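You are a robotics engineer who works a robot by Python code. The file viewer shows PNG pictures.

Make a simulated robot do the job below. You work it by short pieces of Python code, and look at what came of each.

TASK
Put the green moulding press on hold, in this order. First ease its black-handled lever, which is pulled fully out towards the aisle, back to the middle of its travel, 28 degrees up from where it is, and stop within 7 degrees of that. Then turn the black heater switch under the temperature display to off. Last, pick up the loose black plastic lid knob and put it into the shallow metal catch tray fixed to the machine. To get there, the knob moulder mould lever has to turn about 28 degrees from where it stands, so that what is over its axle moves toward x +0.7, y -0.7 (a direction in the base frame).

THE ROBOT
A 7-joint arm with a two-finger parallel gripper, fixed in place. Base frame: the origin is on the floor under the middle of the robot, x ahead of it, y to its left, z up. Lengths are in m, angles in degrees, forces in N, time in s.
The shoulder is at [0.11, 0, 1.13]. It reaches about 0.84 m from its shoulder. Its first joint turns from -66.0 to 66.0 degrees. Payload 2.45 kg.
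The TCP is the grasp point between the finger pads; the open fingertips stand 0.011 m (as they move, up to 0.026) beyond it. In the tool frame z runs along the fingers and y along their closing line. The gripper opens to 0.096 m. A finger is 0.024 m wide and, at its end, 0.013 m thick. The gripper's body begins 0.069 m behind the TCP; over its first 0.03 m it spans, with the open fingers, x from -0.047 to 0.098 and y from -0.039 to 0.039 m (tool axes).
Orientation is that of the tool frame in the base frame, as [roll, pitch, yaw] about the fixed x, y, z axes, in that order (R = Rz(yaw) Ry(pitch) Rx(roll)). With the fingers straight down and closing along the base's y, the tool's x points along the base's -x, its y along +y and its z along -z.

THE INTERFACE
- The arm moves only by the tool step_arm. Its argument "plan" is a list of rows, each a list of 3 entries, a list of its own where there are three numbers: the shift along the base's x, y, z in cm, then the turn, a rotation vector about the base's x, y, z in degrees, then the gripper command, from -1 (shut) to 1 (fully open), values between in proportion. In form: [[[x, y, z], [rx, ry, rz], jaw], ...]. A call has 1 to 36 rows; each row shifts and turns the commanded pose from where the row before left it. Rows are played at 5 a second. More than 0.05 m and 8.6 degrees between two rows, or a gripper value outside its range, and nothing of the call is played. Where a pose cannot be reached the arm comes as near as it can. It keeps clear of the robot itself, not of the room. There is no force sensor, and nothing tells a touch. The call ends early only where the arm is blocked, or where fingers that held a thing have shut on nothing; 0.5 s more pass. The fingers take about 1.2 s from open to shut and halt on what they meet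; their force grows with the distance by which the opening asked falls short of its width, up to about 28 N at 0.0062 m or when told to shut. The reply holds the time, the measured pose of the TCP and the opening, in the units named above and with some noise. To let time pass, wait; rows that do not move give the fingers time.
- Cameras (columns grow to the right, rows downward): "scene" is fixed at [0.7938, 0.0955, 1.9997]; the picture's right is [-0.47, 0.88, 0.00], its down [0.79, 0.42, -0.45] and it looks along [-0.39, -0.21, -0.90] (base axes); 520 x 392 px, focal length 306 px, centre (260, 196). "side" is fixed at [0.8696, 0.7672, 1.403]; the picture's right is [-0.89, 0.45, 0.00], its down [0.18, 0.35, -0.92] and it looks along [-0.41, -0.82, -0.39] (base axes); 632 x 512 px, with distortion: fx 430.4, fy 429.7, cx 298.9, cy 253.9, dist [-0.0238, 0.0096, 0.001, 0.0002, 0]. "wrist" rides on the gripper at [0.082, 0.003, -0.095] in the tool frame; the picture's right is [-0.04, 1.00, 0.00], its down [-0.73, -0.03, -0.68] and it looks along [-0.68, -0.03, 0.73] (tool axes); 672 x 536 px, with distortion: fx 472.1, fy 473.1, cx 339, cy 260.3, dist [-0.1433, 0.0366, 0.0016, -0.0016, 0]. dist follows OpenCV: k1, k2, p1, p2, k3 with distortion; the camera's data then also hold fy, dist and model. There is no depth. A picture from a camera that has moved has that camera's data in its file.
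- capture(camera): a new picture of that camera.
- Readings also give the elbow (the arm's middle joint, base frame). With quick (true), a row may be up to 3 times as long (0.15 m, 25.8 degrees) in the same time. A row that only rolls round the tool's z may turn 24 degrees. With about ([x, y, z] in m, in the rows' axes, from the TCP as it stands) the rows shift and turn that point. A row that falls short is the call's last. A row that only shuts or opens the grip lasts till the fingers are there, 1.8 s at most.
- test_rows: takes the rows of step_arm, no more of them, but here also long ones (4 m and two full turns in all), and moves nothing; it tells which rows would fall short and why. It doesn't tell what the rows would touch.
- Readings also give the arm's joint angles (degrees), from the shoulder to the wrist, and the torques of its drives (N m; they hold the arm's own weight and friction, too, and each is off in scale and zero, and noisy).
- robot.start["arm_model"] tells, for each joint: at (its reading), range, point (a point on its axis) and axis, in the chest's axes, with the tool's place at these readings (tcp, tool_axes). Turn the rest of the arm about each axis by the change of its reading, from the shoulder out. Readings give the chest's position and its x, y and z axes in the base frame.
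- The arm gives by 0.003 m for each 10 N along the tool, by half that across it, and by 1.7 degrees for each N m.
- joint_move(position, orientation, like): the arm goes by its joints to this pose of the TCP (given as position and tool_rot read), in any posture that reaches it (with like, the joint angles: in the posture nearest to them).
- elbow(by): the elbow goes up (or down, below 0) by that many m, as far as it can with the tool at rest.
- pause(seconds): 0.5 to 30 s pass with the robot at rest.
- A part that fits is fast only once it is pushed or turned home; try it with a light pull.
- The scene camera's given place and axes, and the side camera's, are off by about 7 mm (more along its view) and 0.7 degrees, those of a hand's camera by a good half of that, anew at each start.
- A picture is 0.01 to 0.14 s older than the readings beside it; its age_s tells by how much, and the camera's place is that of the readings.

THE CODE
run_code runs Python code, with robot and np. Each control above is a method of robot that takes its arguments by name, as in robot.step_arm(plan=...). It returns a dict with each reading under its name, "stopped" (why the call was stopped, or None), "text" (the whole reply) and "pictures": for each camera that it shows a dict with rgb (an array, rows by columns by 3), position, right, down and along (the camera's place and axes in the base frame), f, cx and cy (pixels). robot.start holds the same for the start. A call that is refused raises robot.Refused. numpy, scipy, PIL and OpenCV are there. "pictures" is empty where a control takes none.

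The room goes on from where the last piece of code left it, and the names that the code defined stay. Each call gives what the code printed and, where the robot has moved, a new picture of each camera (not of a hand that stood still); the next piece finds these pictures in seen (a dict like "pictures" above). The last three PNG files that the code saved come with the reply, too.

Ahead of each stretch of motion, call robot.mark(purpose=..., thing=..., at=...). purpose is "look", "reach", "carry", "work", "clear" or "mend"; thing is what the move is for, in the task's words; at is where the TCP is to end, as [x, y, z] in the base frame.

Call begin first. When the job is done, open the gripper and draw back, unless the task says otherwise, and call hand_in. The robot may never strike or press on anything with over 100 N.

Request:
begin()

```text
The code runs in /workdir/runs/start0.
time: 0.0
position: [0.4656, 0.0625, 1.3119]
tool_rot: [180.0, 0.0, -179.9]
grip_width: 0.0959
joint angles: [-9.9, 8.6, 0.1, 70.2, 0.0, 101.2, 10.0]
joint torques: [1.03, -6.81, -0.33, -6.21, -0.09, 0.02, -0.01]
elbow: [0.1847, 0.0128, 1.4461]
chest position: [0.1117, 0.0, 1.13]
chest axes: [[1.0, 0.0, 0.0], [0.0, 1.0, 0.0], [0.0, 0.0, 1.0]]
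at 0 s; pictures: scene, wrist, side
```

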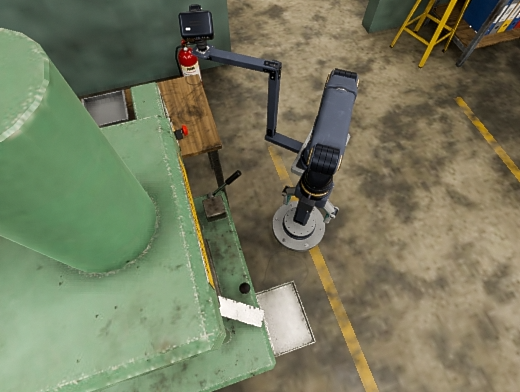

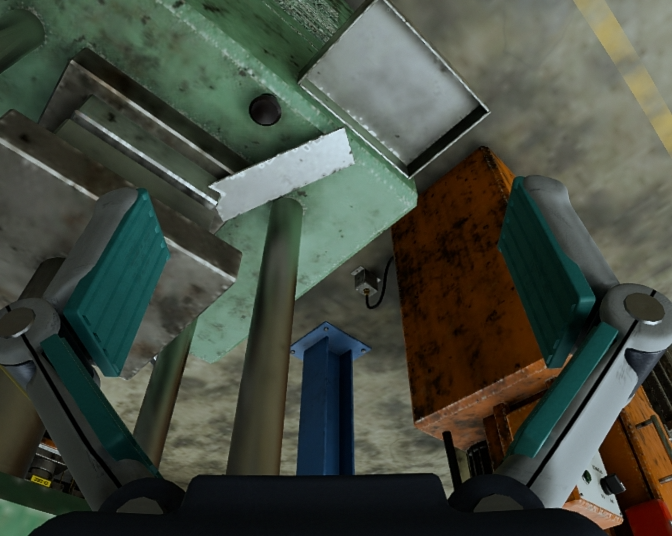

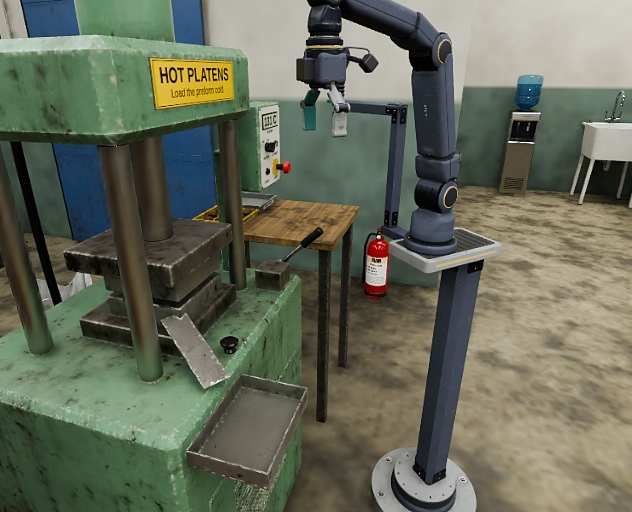

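```python
import cv2, json
from PIL import Image
S=robot.start
for k,v in S.items():
    if k not in('pictures',): print(k, v)
for c,p in S['pictures'].items():
    print(c,{k:v for k,v in p.items() if k!='rgb'})
def crop(p,box,sc,name):
    im=Image.fromarray(p['rgb'] if isinstance(p,dict) else p).crop(box)
    im=im.resize((int(im.width*sc),int(im.height*sc)),Image.BICUBIC); im.save(name)
P=S['pictures']
crop(P['side'],(220,80,380,310),5,'a.png')
crop(P['scene'],(140,80,300,260),6,'b.png')
crop(P['side'],(120,280,330,500),4,'c.png')
```

```text
stopped None
text time: 0.0
position: [0.4656, 0.0625, 1.3119]
tool_rot: [180.0, 0.0, -179.9]
grip_width: 0.0959
joint angles: [-9.9, 8.6, 0.1, 70.2, 0.0, 101.2, 10.0]
joint torques: [1.03, -6.81, -0.33, -6.21, -0.09, 0.02, -0.01]
elbow: [0.1847, 0.0128, 1.4461]
chest position: [0.1117, 0.0, 1.13]
chest axes: [[1.0, 0.0, 0.0], [0.0, 1.0, 0.0], [0.0, 0.0, 1.0]]
time 0.0
position [0.4656, 0.0625, 1.3119]
tool_rot [180.0, 0.0, -179.9]
grip_width 0.0959
joint angles [-9.9, 8.6, 0.1, 70.2, 0.0, 101.2, 10.0]
joint torques [1.03, -6.81, -0.33, -6.21, -0.09, 0.02, -0.01]
elbow [0.1847, 0.0128, 1.4461]
chest position [0.1117, 0.0, 1.13]
chest axes [[1.0, 0.0, 0.0], [0.0, 1.0, 0.0], [0.0, 0.0, 1.0]]
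arm_model {'at': [-9.87, 8.62, 0.11, 70.19, -0.02, 101.19, 9.97], 'range': [[-64.0, 64.0], [-84.0, 118.0], [-147.0, 147.0], [2.0, 147.0], [-164.0, 164.0], [-115.0, 115.0], [-172.0, 172.0]], 'point': [[0.0, 0.0, -0.116], [0.0, 0.0, 0.0], [0.0143, 0.0025, 0.0956], [0.0747, 0.013, 0.3146], [0.1614, 0.0283, 0.3603], [0.3569, 0.0627, 0.3996], [0.3569, 0.0627, 0.3346]], 'axis': [[0.0, 0.0, -1.0], [-0.1714, 0.9852, 0.0], [0.1477, 0.0257, 0.9887], [-0.1732, 0.9849, 0.0003], [0.9662, 0.1699, 0.194], [-0.1732, 0.9849, -0.0001], [0.0, -0.0001, -1.0]], 'slides': [False, False, False, False, False, False, False], 'tcp': [0.3569, 0.0626, 0.183], 'tool_axes': [[-1.0, 0.0, 0.0], [0.0, 1.0, -0.0001], [0.0, -0.0001, -1.0]]}
scene {'position': array([0.7938, 0.0955, 1.9997]), 'right': array([-0.4678,  0.8838,  0.    ]), 'down': array([ 0.7911,  0.4188, -0.4458]), 'along': array([-0.394 , -0.2086, -0.8951]), 'f': 305.6, 'cx': 260.0, 'cy': 196.0, 'age_s': 0.12}
wrist {'position': array([0.3853, 0.0669, 1.4072]), 'right': array([ 0.0402,  0.9992, -0.0016]), 'down': array([ 0.7349, -0.0285,  0.6777]), 'along': array([ 0.677 , -0.0284, -0.7354]), 'f': 472.1, 'cx': 339.0, 'cy': 260.3, 'fy': 473.1, 'dist': array([-0.1433,  0.0366,  0.0016, -0.0016,  0.    ]), 'model': 'radial', 'age_s': 0.051}
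side {'position': array([0.8696, 0.7672, 1.403 ]), 'right': array([-0.8934,  0.4492,  0.    ]), 'down': array([ 0.1766,  0.3513, -0.9194]), 'along': array([-0.413 , -0.8215, -0.3932]), 'f': 430.4, 'cx': 298.9, 'cy': 253.9, 'fy': 429.7, 'dist': array([-0.0238,  0.0096,  0.001 ,  0.0002,  0.    ]), 'model': 'radial', 'age_s': 0.069}
at 0 s; pictures: a.png, b.png, c.png
```

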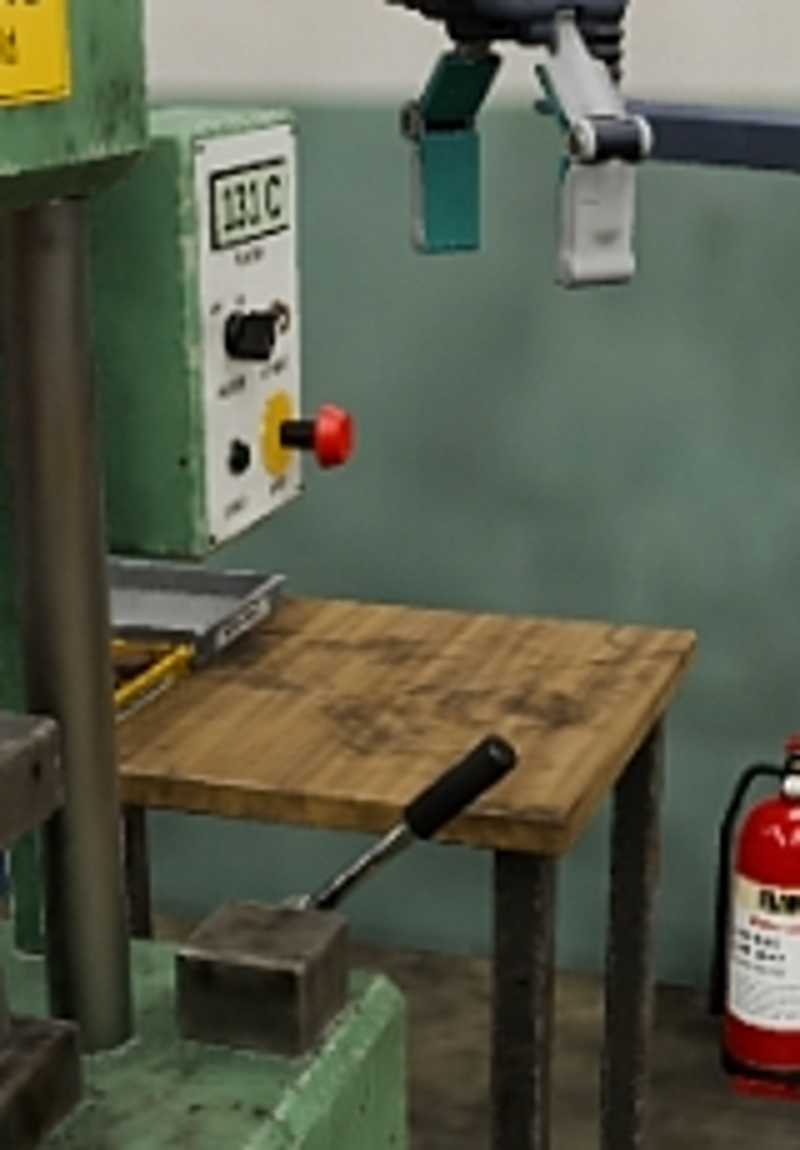

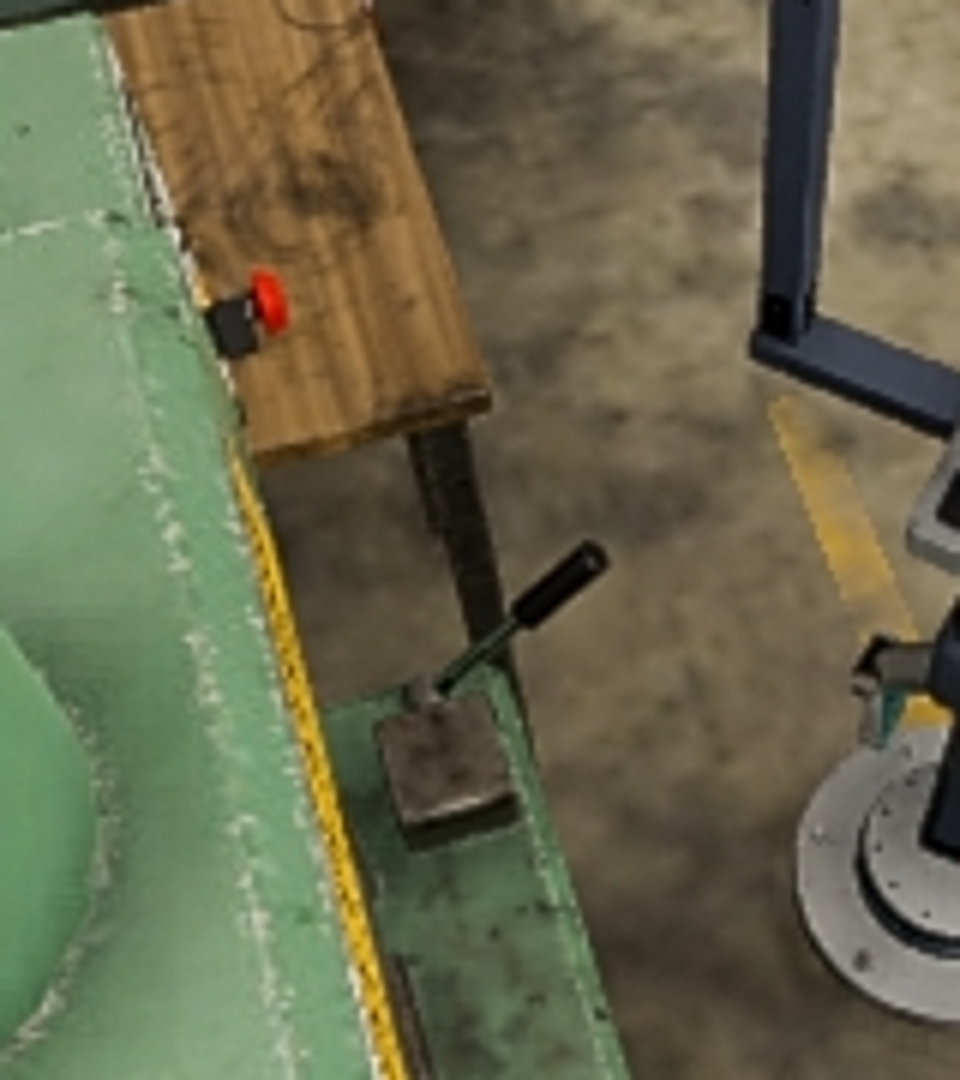

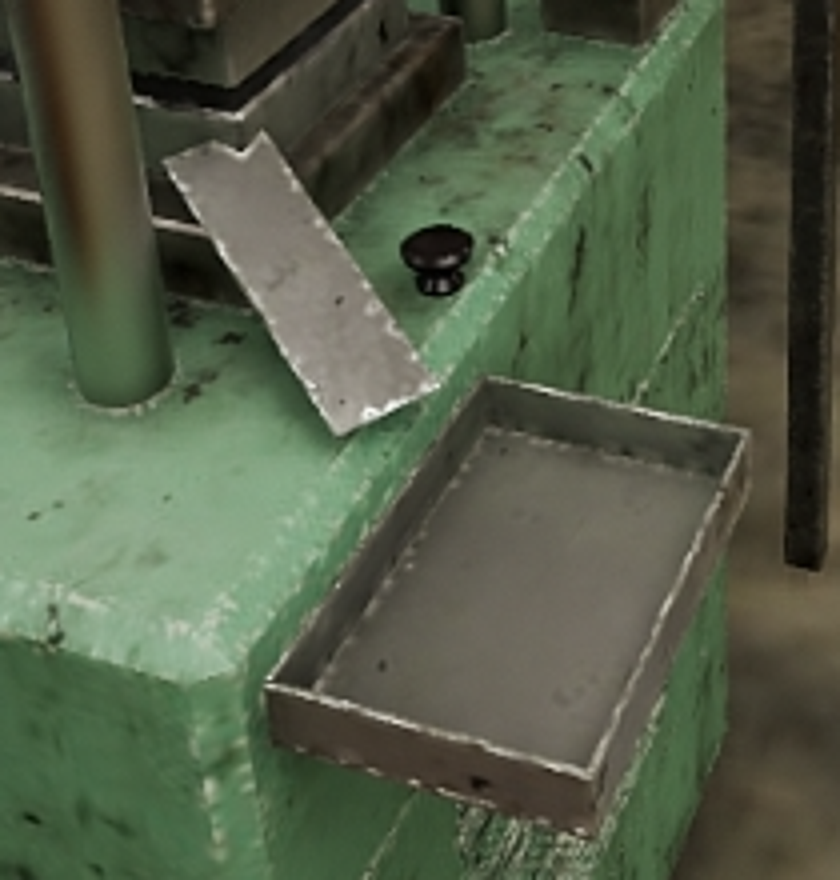

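```python
from scipy.spatial.transform import Rotation as Rot
np.set_printoptions(precision=4,suppress=True)
def Kd(p):
    K=np.array([[p['f'],0,p['cx']],[0,p.get('fy',p['f']),p['cy']],[0,0,1.]]); d=np.array(p.get('dist',np.zeros(5)),float); return K,d
def ray(p,uv):
    K,d=Kd(p); x=cv2.undistortPointsIter(np.array([[uv]],float),K,d,None,None,(3,100,1e-9))[0,0]
    v=x[0]*np.array(p['right'])+x[1]*np.array(p['down'])+np.array(p['along']); return np.array(p['position']),v/np.linalg.norm(v)
def proj(p,X):
    K,d=Kd(p); X=np.atleast_2d(np.array(X,float))-p['position']; C=X@np.array([p['right'],p['down'],p['along']]).T
    return cv2.projectPoints(C,np.zeros(3),np.zeros(3),K,d)[0][:,0].squeeze()
def tri(*obs):
    A=np.zeros((3,3));b=np.zeros(3);R=[]
    for p,uv in obs:
        o,v=ray(p,uv);M=np.eye(3)-np.outer(v,v);A+=M;b+=M@o;R.append((o,M))
    X=np.linalg.solve(A,b); return X,[round(float(np.linalg.norm(M@(X-o))),4) for o,M in R]
def onz(p,uv,z):
    o,v=ray(p,uv); return o+v*(z-o[2])/v[2]
sc,sd,wr=P['scene'],P['side'],P['wrist']
A=lambda x,y:(220+x/5-.5,80+y/5-.5)
B=lambda x,y:(140+x/6-.5,80+y/6-.5)
C=lambda x,y:(120+x/4-.5,280+y/4-.5)
print('tip',tri((sd,A(500,750)),(sc,B(595,553))))
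print('grip base',tri((sd,A(415,826)),(sc,B(521,617))))
print('rod base',tri((sd,A(312,906)),(sc,B(437,692))))
print('estop',tri((sd,A(338,435)),(sc,B(272,300))))
print('switch',tri((sd,A(270,335)),(sc,B(250,325))))
print('knob',tri((sd,C(437,245)),(sc,(244.5,288)),(wr,(264.5,110))))
print('block corner',tri((sd,A(305,962)),(sc,B(515,792))))
print('block corner',tri((sd,A(178,952)),(sc,B(403,826))))
print('block corner',tri((sd,A(346,912)),(sc,B(485,692))))
print('tray',tri((sd,C(487,378)),(sc,(256,294)),(wr,(298,82))))
print('tray',tri((sd,C(750,431)),(sc,(293,281)),))
print('tray',tri((sd,C(590,775)),(sc,(315,341)),(wr,(490,112))))
print('tray',tri((sd,C(267,683)),(wr,(410,178))))
crop(sc,(200,260,340,380),7,'a.png');crop(wr,(200,0,520,240),3,'b.png')
crop(sd,(250,95,300,195),12,'c.png')
```

```text
tip (array([ 0.2846, -0.2667,  0.9727]), [0.0022, 0.0022])
grip base (array([ 0.3225, -0.3051,  0.9173]), [0.0039, 0.0039])
rod base (array([ 0.3738, -0.3484,  0.857 ]), [0.0055, 0.0055])
estop (array([ 0.2923, -0.4737,  1.12  ]), [0.0041, 0.0041])
switch (array([ 0.3563, -0.4266,  1.1948]), [0.0023, 0.0023])
knob (array([ 0.6437, -0.0444,  0.8335]), [0.0022, 0.0043, 0.0037])
block corner (array([ 0.418 , -0.2586,  0.8667]), [0.0044, 0.0044])
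block corner (array([ 0.4739, -0.314 ,  0.8618]), [0.0034, 0.0034])
block corner (array([ 0.363 , -0.3167,  0.8641]), [0.0033, 0.0033])
tray (array([ 0.6336, -0.003 ,  0.7658]), [0.0036, 0.0036, 0.003])
tray (array([0.5178, 0.1005, 0.7602]), [0.0031, 0.0031])
tray (array([0.6822, 0.2687, 0.7705]), [0.0037, 0.0079, 0.0062])
tray (array([0.7957, 0.163 , 0.7718]), [0.0016, 0.0016])
at 0 s; pictures: a.png, b.png, c.png
```

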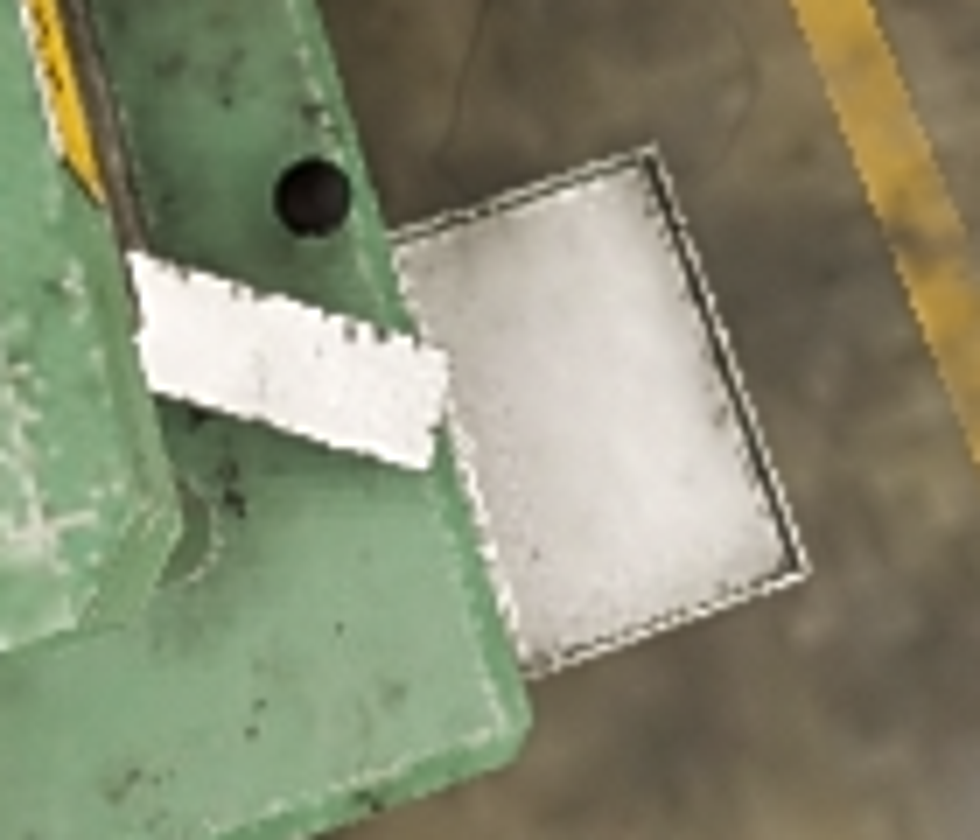

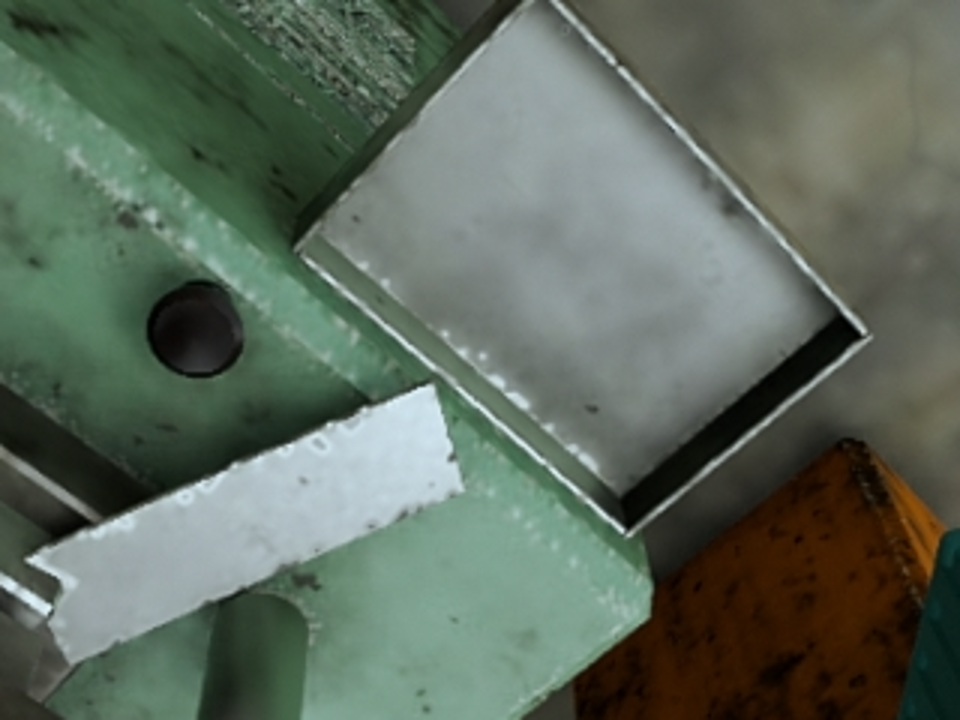

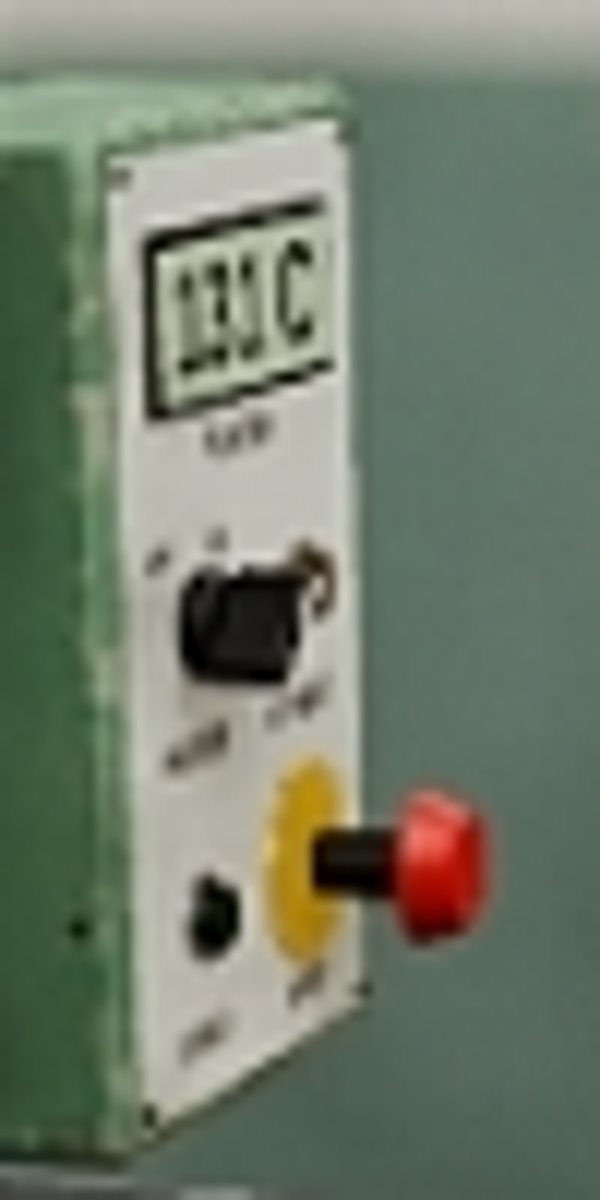

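```python
AM=S['arm_model']; chest=np.array(S['chest position'])
def fk(q,pts=False):
    R=np.eye(3);t=np.zeros(3);J=[]
    for i in range(7):
        a=np.array(AM['axis'][i]);a=a/np.linalg.norm(a);p=np.array(AM['point'][i])
        J.append(R@p+t+chest)
        Ri=Rot.from_rotvec(a*np.radians(q[i]-AM['at'][i])).as_matrix()
        t=t+R@(p-Ri@p);R=R@Ri
    X=R@np.array(AM['tcp'])+t+chest; Rt=R@np.array(AM['tool_axes']).T
    return (X,Rt,np.array(J)) if pts else (X,Rt)
ang=np.radians(45.7)
u=np.array([np.cos(ang),np.sin(ang),0]);n=np.array([-np.sin(ang),np.cos(ang),0]);ez=np.array([0,0,1.])
M=lambda X:np.array([X@u,X@n,X[2]])
W=lambda a,b,c:a*u+b*n+c*ez
def onplane(p,uv,nn,d):
    o,v=ray(p,uv); return o+v*(d-o@nn)/(v@nn)
crop(sd,(80,20,300,200),4,'a.png');crop(sc,(100,70,260,370),3.5,'b.png')
for nm,X in dict(tip=[0.2846,-0.2667,0.9727],gb=[0.3225,-0.3051,0.9173],rb=[0.3738,-0.3484,0.857],es=[0.2923,-0.4737,1.12],sw=[0.3563,-0.4266,1.1948],kn=[0.6437,-0.0444,0.8335],b1=[0.418,-0.2586,0.8667],b2=[0.4739,-0.314,0.8618],b3=[0.363,-0.3167,0.8641],t1=[0.6336,-0.003,0.7658],t2=[0.5178,0.1005,0.7602],t3=[0.6822,0.2687,0.7705],t4=[0.7957,0.163,0.7718],tcp=S['position'],sh=chest).items(): print(nm,M(np.array(X)))
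print('head top corner far',[ (M(x[0]),x[1]) for x in [tri((sd,(241,49)),(sc,(157,116)))]])
print('head top corner near',[ (M(x[0]),x[1]) for x in [tri((sd,(112,38)),(sc,(209,339)))]])
print('sign', [ (M(x[0]),x[1]) for x in [tri((sd,(150,58)),(sc,(214,288))),tri((sd,(233,61)),(sc,(178,153)))]])
```

```text
tip [ 0.0079 -0.39    0.9727]
gb [ 0.0069 -0.4439  0.9173]
rb [ 0.0117 -0.5109  0.857 ]
es [-0.1349 -0.54    1.12  ]
sw [-0.0565 -0.5529  1.1948]
kn [ 0.4178 -0.4917  0.8335]
b1 [ 0.1069 -0.4798  0.8667]
b2 [ 0.1063 -0.5585  0.8618]
b3 [ 0.0269 -0.481   0.8641]
t1 [ 0.4404 -0.4556  0.7658]
t2 [ 0.4336 -0.3004  0.7602]
t3 [ 0.6688 -0.3006  0.7705]
t4 [ 0.6724 -0.4556  0.7718]
tcp [ 0.3699 -0.2896  1.3119]
sh [ 0.078  -0.0799  1.13  ]
head top corner far [(array([ 0.0926, -0.5774,  1.4526]), [0.004, 0.004])]
head top corner near [(array([ 0.5781, -0.5684,  1.4499]), [0.0103, 0.0103])]
sign [(array([ 0.502 , -0.5501,  1.4235]), [0.0016, 0.0016]), (array([ 0.1874, -0.5544,  1.4238]), [0.0033, 0.0033])]
at 0 s; pictures: a.png, b.png
```

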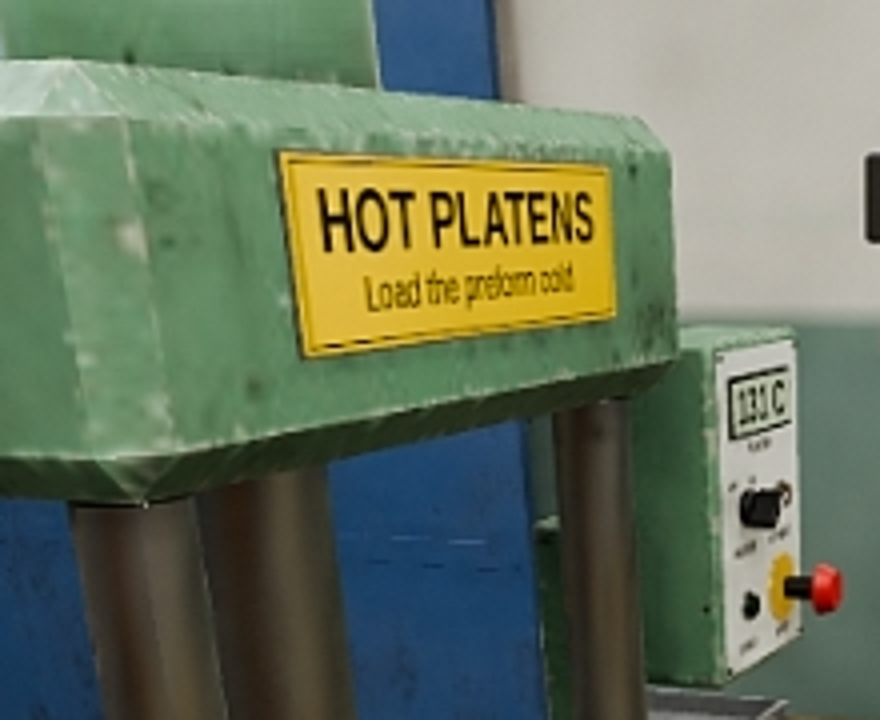

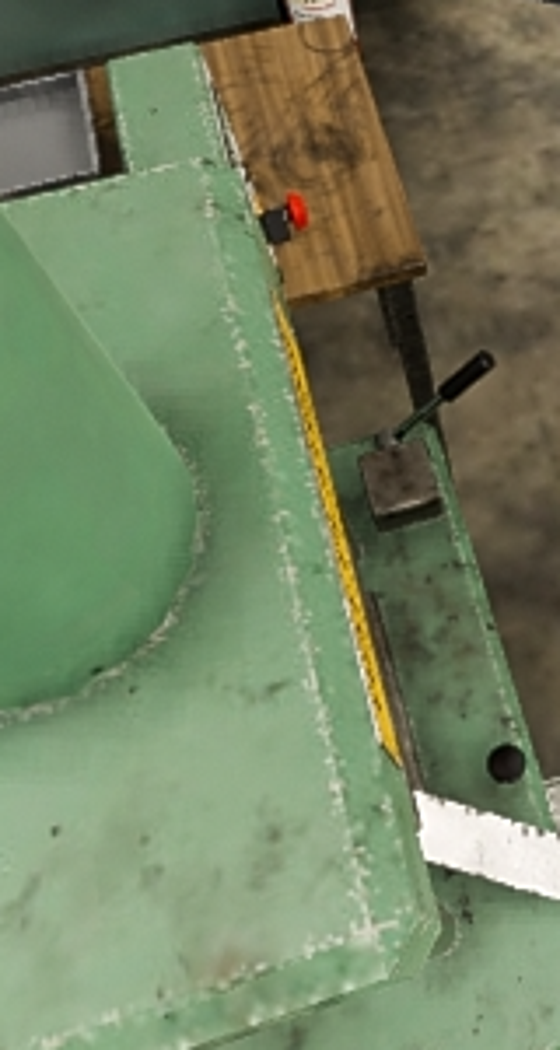

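```python
for nm,a,b in [('post top',(398,107),(274,66)),('post bot',(389,228),(270,137))]:
    X,e=tri((sd,a),(sc,b));print(nm,X,M(X),e)
for uv in [(203,52),(196,22),(213,35),(182,38)]:
    for z in (1.3,1.4): X=onz(sc,uv,z);print(uv,X,M(X),proj(sd,X))
def Rtool(tilt,roll=0,yaw=0):
    t=np.radians(tilt); z=-np.cos(t)*ez-np.sin(t)*n; y=u; x=np.cross(y,z)
    return Rot.from_rotvec(ez*np.radians(yaw)).as_matrix()@np.array([x,y,z]).T@Rot.from_euler('z',roll,degrees=True).as_matrix()
cmd={'X':np.array(S['position']),'R':Rot.from_euler('xyz',S['tool_rot'],degrees=True).as_matrix(),'j':1.0}
def rows_from(poses,X0=None,R0=None):
    X0=cmd['X'] if X0 is None else X0;R0=cmd['R'] if R0 is None else R0;out=[]
    for X,R,j in poses:
        out.append([[float(v) for v in (X-X0)*100],[float(v) for v in Rot.from_matrix(R@R0.T).as_rotvec(degrees=True)],float(j)]);X0,R0=X,R
    return out
def seg(X0,R0,j0,X1,R1,j1,N,via=None,ease=True):
    rv=Rot.from_matrix(R1@R0.T).as_rotvec();out=[]
    for i in range(1,N+1):
        s=i/N
        if ease: s=0.5*s+0.5*(3*s*s-2*s**3)
        X=X0+(X1-X0)*s if via is None else (1-s)**2*X0+2*s*(1-s)*via+s*s*X1
        out.append((X,Rot.from_rotvec(rv*s).as_matrix()@R0,j0+(j1-j0)*s))
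    return out
hub=W(0.009,-0.52,0.848);H=W(0.008,-0.417,0.945)
def arc(X,R,j,c,ax,deg,N):
    out=[]
    for i in range(1,N+1):
        s=i/N;s=0.5*s+0.5*(3*s*s-2*s**3)
        Q=Rot.from_rotvec(ax*np.radians(deg*s)).as_matrix();out.append((c+Q@(X-c),Q@R,j))
    return out
print(M(arc(H,np.eye(3),1,hub,u,28,3)[-1][0]))
for tilt in (25,35,45):
    R=Rtool(tilt);pre=H-R[:,2]*0.10
    ps=seg(cmd['X'],cmd['R'],1,pre,R,1,14)+seg(pre,R,1,H,R,1,4)+arc(H,R,1,hub,u,28,6)
    r=robot.test_rows(plan=rows_from(ps));print(tilt,r['text'])
```

```text
post top [ 0.0533 -0.2429  1.3085] [-0.1366 -0.2078  1.3085] [0.003, 0.003]
post bot [ 0.0549 -0.2412  0.9468] [-0.1343 -0.2077  0.9468] [0.007, 0.007]
(203, 52) [ 0.0997 -0.4875  1.3   ] [-0.2792 -0.4119  1.3   ] [337.2482 105.3834]
(203, 52) [ 0.1989 -0.4042  1.4   ] [-0.1503 -0.4247  1.4   ] [324.1174  72.2501]
(196, 22) [-0.0207 -0.5942  1.3   ] [-0.4397 -0.4002  1.3   ] [350.5374 102.3186]
(196, 22) [ 0.0957 -0.4957  1.4   ] [-0.2879 -0.4147  1.4   ] [338.0451  72.1714]
(213, 35) [ 0.0108 -0.5034  1.3   ] [-0.3528 -0.3593  1.3   ] [357.4518 104.2318]
(213, 35) [ 0.1227 -0.4178  1.4   ] [-0.2133 -0.3797  1.4   ] [343.9541  72.2411]
(182, 38) [ 0.0741 -0.5896  1.3   ] [-0.3702 -0.4648  1.3   ] [328.1776 103.1897]
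(182, 38) [ 0.177  -0.4916  1.4   ] [-0.2283 -0.47    1.4   ] [316.2026  72.1755]
[ 0.008  -0.4746  0.982 ]
25 every row is in reach
35 would fall short: row 11, 12, 13, 14 (row 11: joint 4 at its end (1 is at the shoulder); short by 0.034 m and 4.0 degrees; another posture of the arm reaches the last pose)
45 would fall short: row 9, 10, 11, 12, 13, 14 (row 9: joint 4 at its end (1 is at the shoulder); short by 0.011 m and 1.0 degrees; another posture of the arm reaches the last pose)
at 0 s; pictures: scene, wrist, side
```

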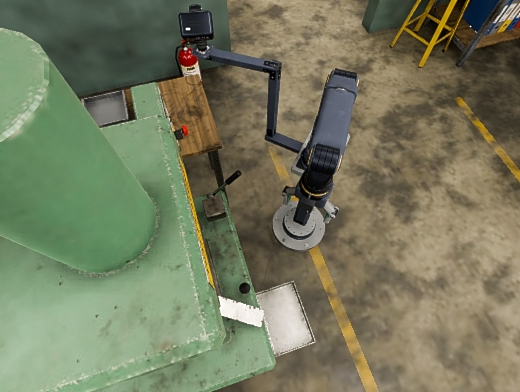

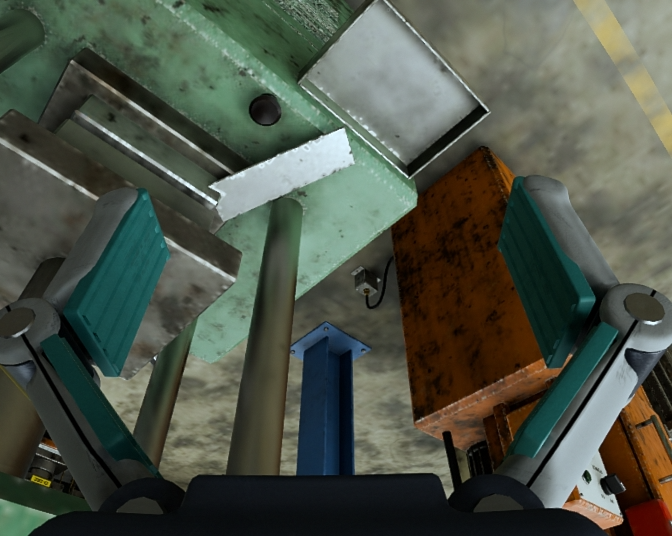

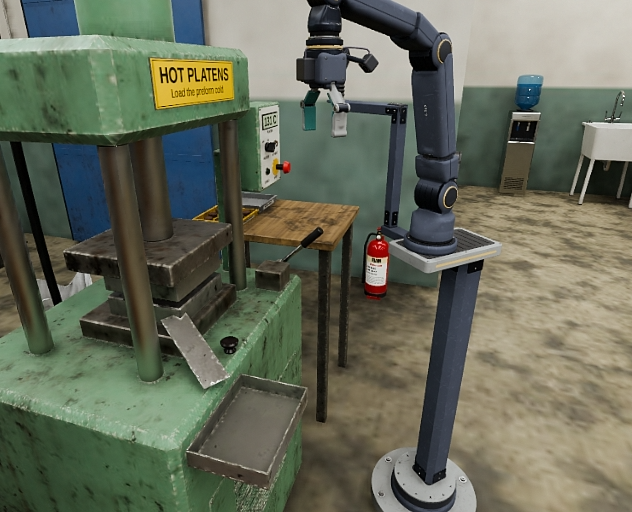

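```python
LOG=[]
def play(ps,**kw):
    r=robot.step_arm(plan=rows_from(ps),**kw)
    cmd['X'],cmd['R'],cmd['j']=ps[-1]
    LOG.append(r);print(r['text']);print('stopped',r['stopped'],'cmd',cmd['X'],'M',M(np.array(r['position'])))
    return r
R=Rtool(30);pre=H-R[:,2]*0.075+ez*0.005
ps=seg(cmd['X'],cmd['R'],1,pre,R,0.4,14,via=W(0.10,-0.37,1.17))
t=robot.test_rows(plan=rows_from(ps+seg(pre,R,.4,H,R,.4,4)+arc(H,R,1,hub,u,28,6)))['text'];print(t)
print(max(np.linalg.norm(r[0]) for r in rows_from(ps)),max(np.linalg.norm(r[1]) for r in rows_from(ps)))
if t.startswith('every'):
    robot.mark(purpose='reach',thing='black-handled lever',at=[float(v) for v in H])
    r=play(ps)
```

```text
would fall short: row 13, 14 (row 13: joint 4 at its end (1 is at the shoulder); short by 0.011 m and 2.0 degrees; another posture of the arm reaches the last pose)
4.466677950465428 4.72678598625963
at 0 s; pictures: scene, wrist, side
```

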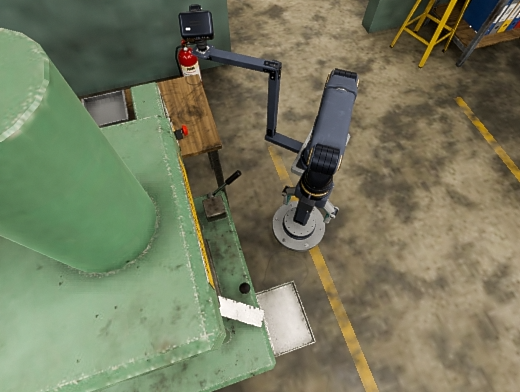

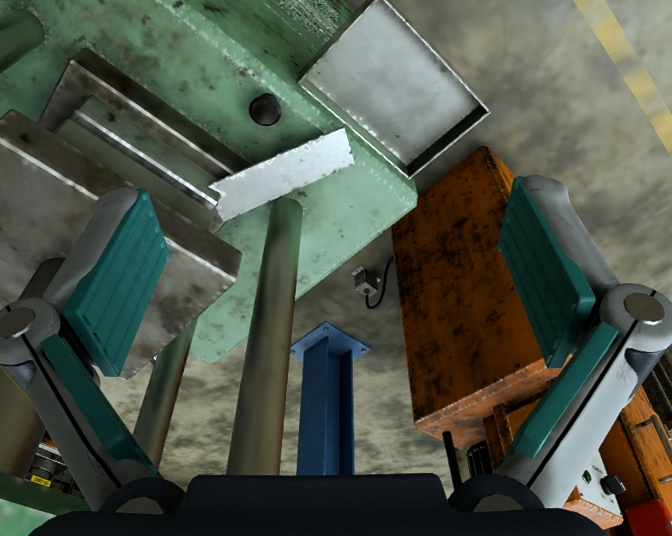

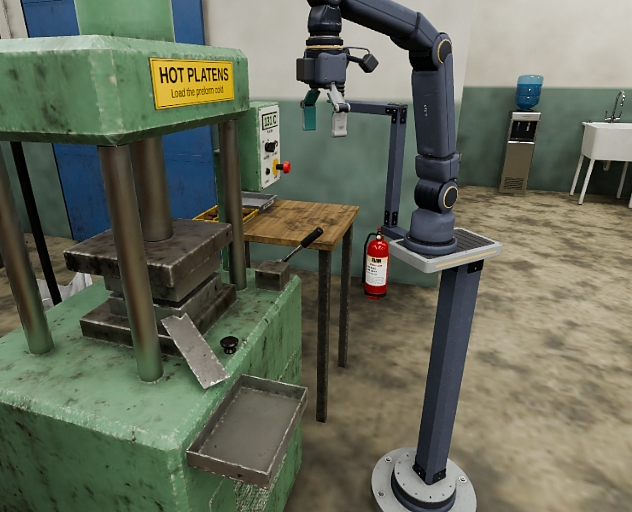

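```python
R=Rtool(28);pre=H+ez*0.075+n*0.012
ps=seg(cmd['X'],cmd['R'],1,pre,R,0.4,14,via=W(0.10,-0.38,1.17))
t=robot.test_rows(plan=rows_from(ps+seg(pre,R,.4,H,R,.4,4)+arc(H,R,1,hub,u,28,6)))['text'];print(t)
print(max(np.linalg.norm(r[0]) for r in rows_from(ps)),max(np.linalg.norm(r[1]) for r in rows_from(ps)))
if t.startswith('every'):
    robot.mark(purpose='reach',thing='black-handled lever',at=[float(v) for v in H])
    r=play(ps)
```

```text
every row is in reach
4.497224533013175 4.63379370703957
time: 3.3
position: [0.2951, -0.2767, 1.0195]
tool_rot: [-179.9, 27.8, 135.4]
grip_width: 0.0687
joint angles: [18.8, 6.7, -44.2, 143.3, 68.6, 13.4, -82.2]
joint torques: [0.57, -4.38, -0.56, -4.58, 0.0, -0.2, 0.0]
elbow: [0.1574, -0.0357, 1.4481]
joints allow a turn about the tool's z of: [260.0, -90.0]
chest position: [0.1117, 0.0, 1.13]
chest axes: [[1.0, 0.0, 0.0], [0.0, 1.0, 0.0], [0.0, 0.0, 1.0]]
stopped None cmd [ 0.2954 -0.2771  1.02  ] M [ 0.0081 -0.4045  1.0195]
at 3 s; pictures: scene, wrist, side
```

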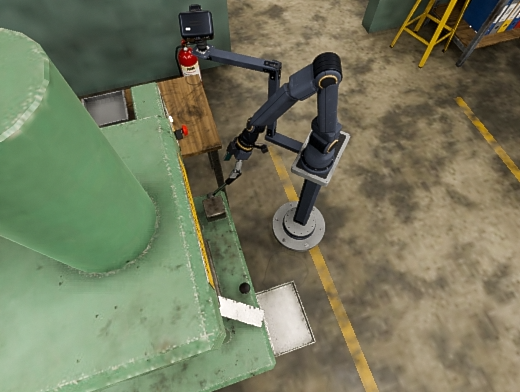

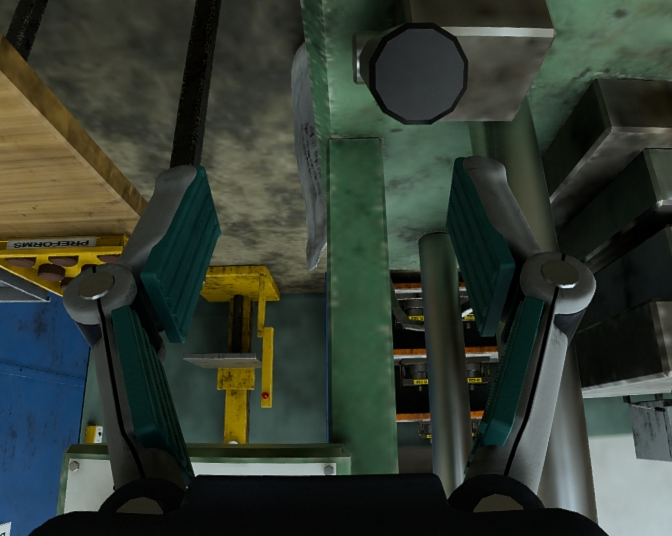

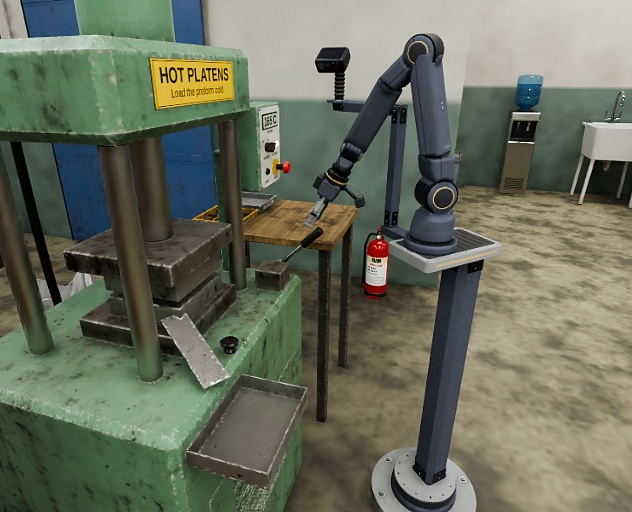

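```python
P1=dict(seen);w1=P1['wrist'];print(M(w1['position']))
X,e=tri((w1,(421,73)),(sd,A(500,750)));print(M(X),e)
X,e=tri((w1,(421,73)),(sc,B(595,553)));print(M(X),e)
X,e=tri((w1,(421,73)),(sc,B(595,553)),(sd,A(500,750)));print(M(X),e, 'dist',np.linalg.norm(X-w1['position']))
print('tcp in side',proj(sd,cmd['X']),'scene',proj(sc,cmd['X']),'wrist',proj(w1,cmd['X']))
def overlay(p,box,s,name,pts=(),lines=()):
    im=np.array(Image.fromarray(p['rgb']).crop(box).resize((int((box[2]-box[0])*s),int((box[3]-box[1])*s)),Image.BICUBIC))
    f=lambda X:tuple(int(round(v)) for v in (proj(p,X)+.5-np.array(box[:2]))*s)
    for X in pts: cv2.circle(im,f(X),3,(255,0,0),-1)
    for a,b in lines: cv2.line(im,f(a),f(b),(255,0,255),1)
    Image.fromarray(im).save(name)
def tips(r,d=0.018):
    X=np.array(r['position']);R=Rot.from_euler('xyz',r['tool_rot'],degrees=True).as_matrix();g=r['grip_width']/2
    return [X+R@np.array([a,b,d]) for a in(-.012,.012) for b in(-g,g)]
overlay(P1['side'],(245,170,375,300),8,'a.png',tips(r))
overlay(w1,(300,0,600,200),4,'b.png',tips(r))
overlay(P1['scene'],(190,120,290,230),9,'c.png',tips(r))
```

```text
[ 0.0126 -0.2894  1.0641]
[ 0.0308 -0.382   0.9824] [0.0003, 0.0003]
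[ 0.0246 -0.3891  0.984 ] [0.0088, 0.0088]
[ 0.024  -0.3872  0.9819] [0.0079, 0.0102, 0.0042] dist 0.1282362480145163
tcp in side [314.0417 213.8566] scene [234.4581 165.8496] wrist [336.3892 248.7985]
at 3 s; pictures: a.png, b.png, c.png
```

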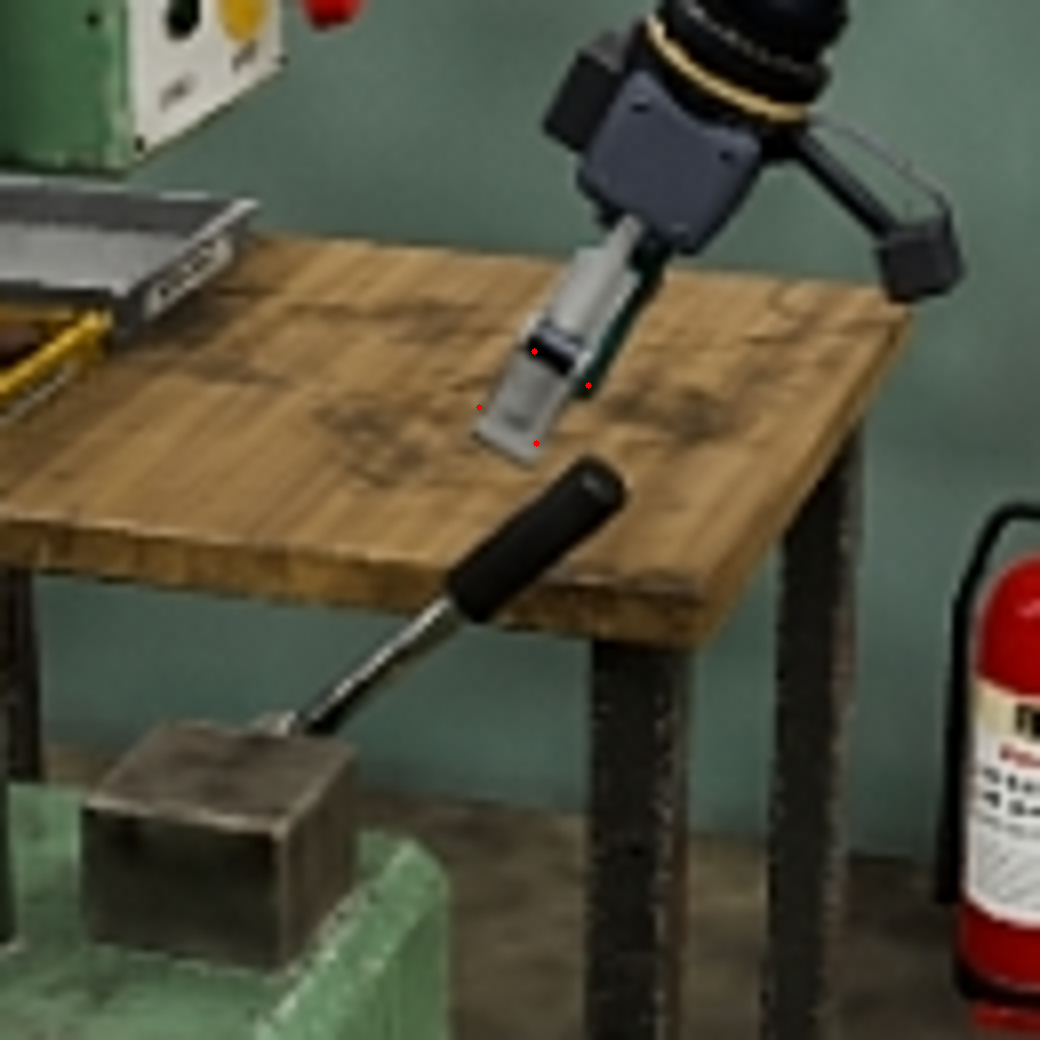

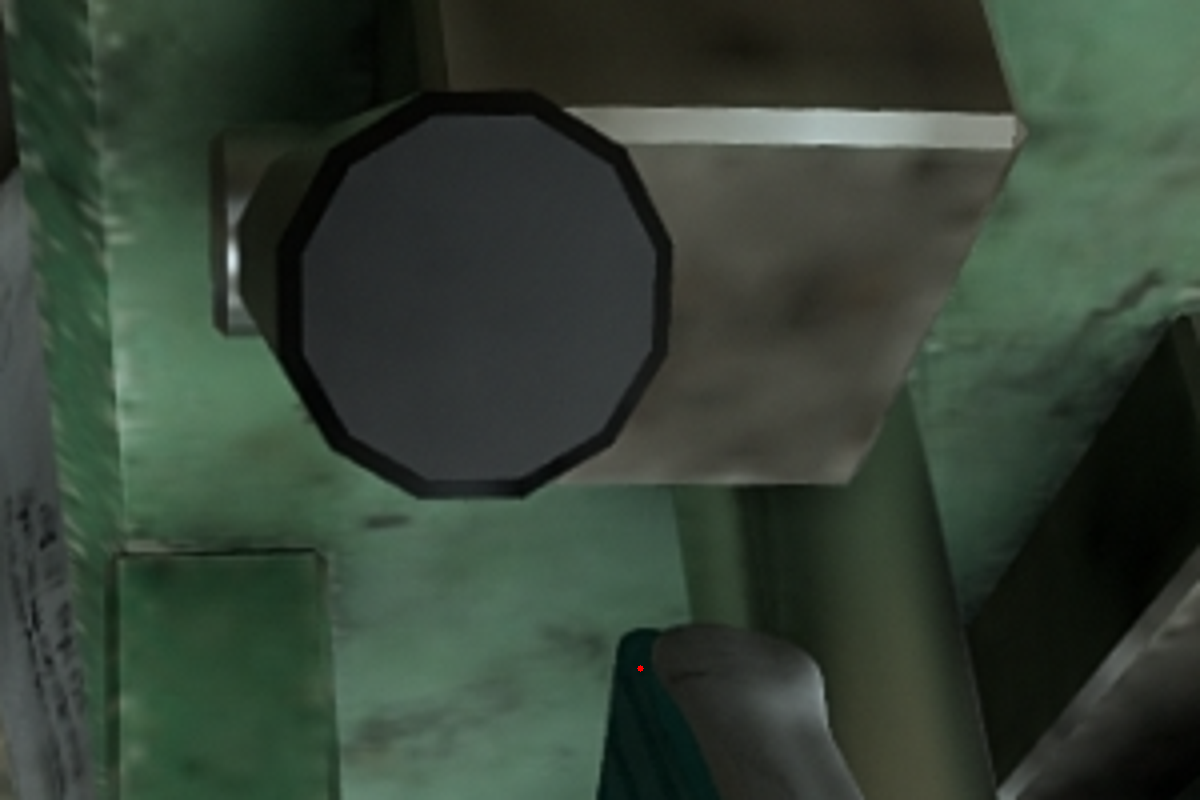

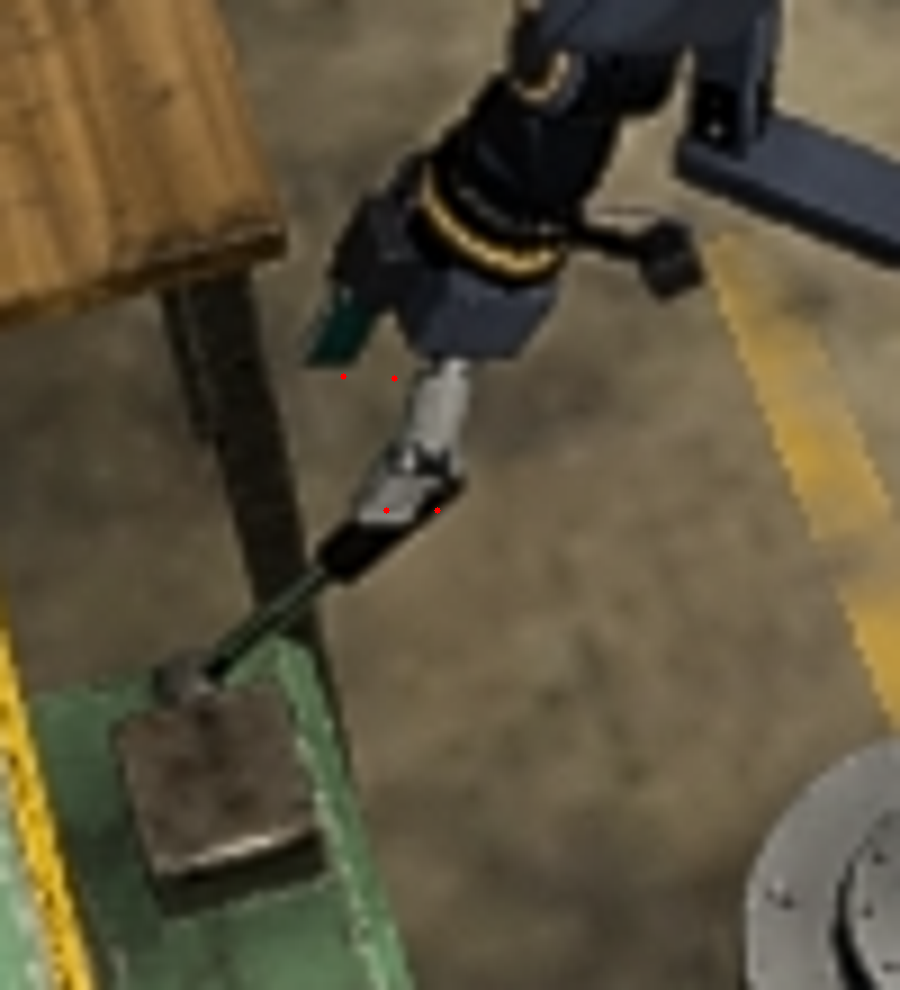

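```python
overlay(w1,(130,140,530,360),3,'a.png',tips(r,0.0203))
overlay(wr,(80,160,600,390),2.4,'b.png',tips(S,0.011))
overlay(sd,(290,80,360,145),14,'c.png',tips(S,0.011))
print([proj(w1,x) for x in tips(r,0.0203)]);print([proj(wr,x) for x in tips(S,0.011)])
```

```text
[array([229.2121, 236.1589]), array([448.5837, 229.1586]), array([213.0723, 170.8164]), array([457.959 , 162.1998])]
[array([180.6493, 251.6874]), array([496.7086, 242.0069]), array([158.0859, 186.0364]), array([512.1707, 173.8056])]
at 3 s; pictures: a.png, b.png, c.png
```

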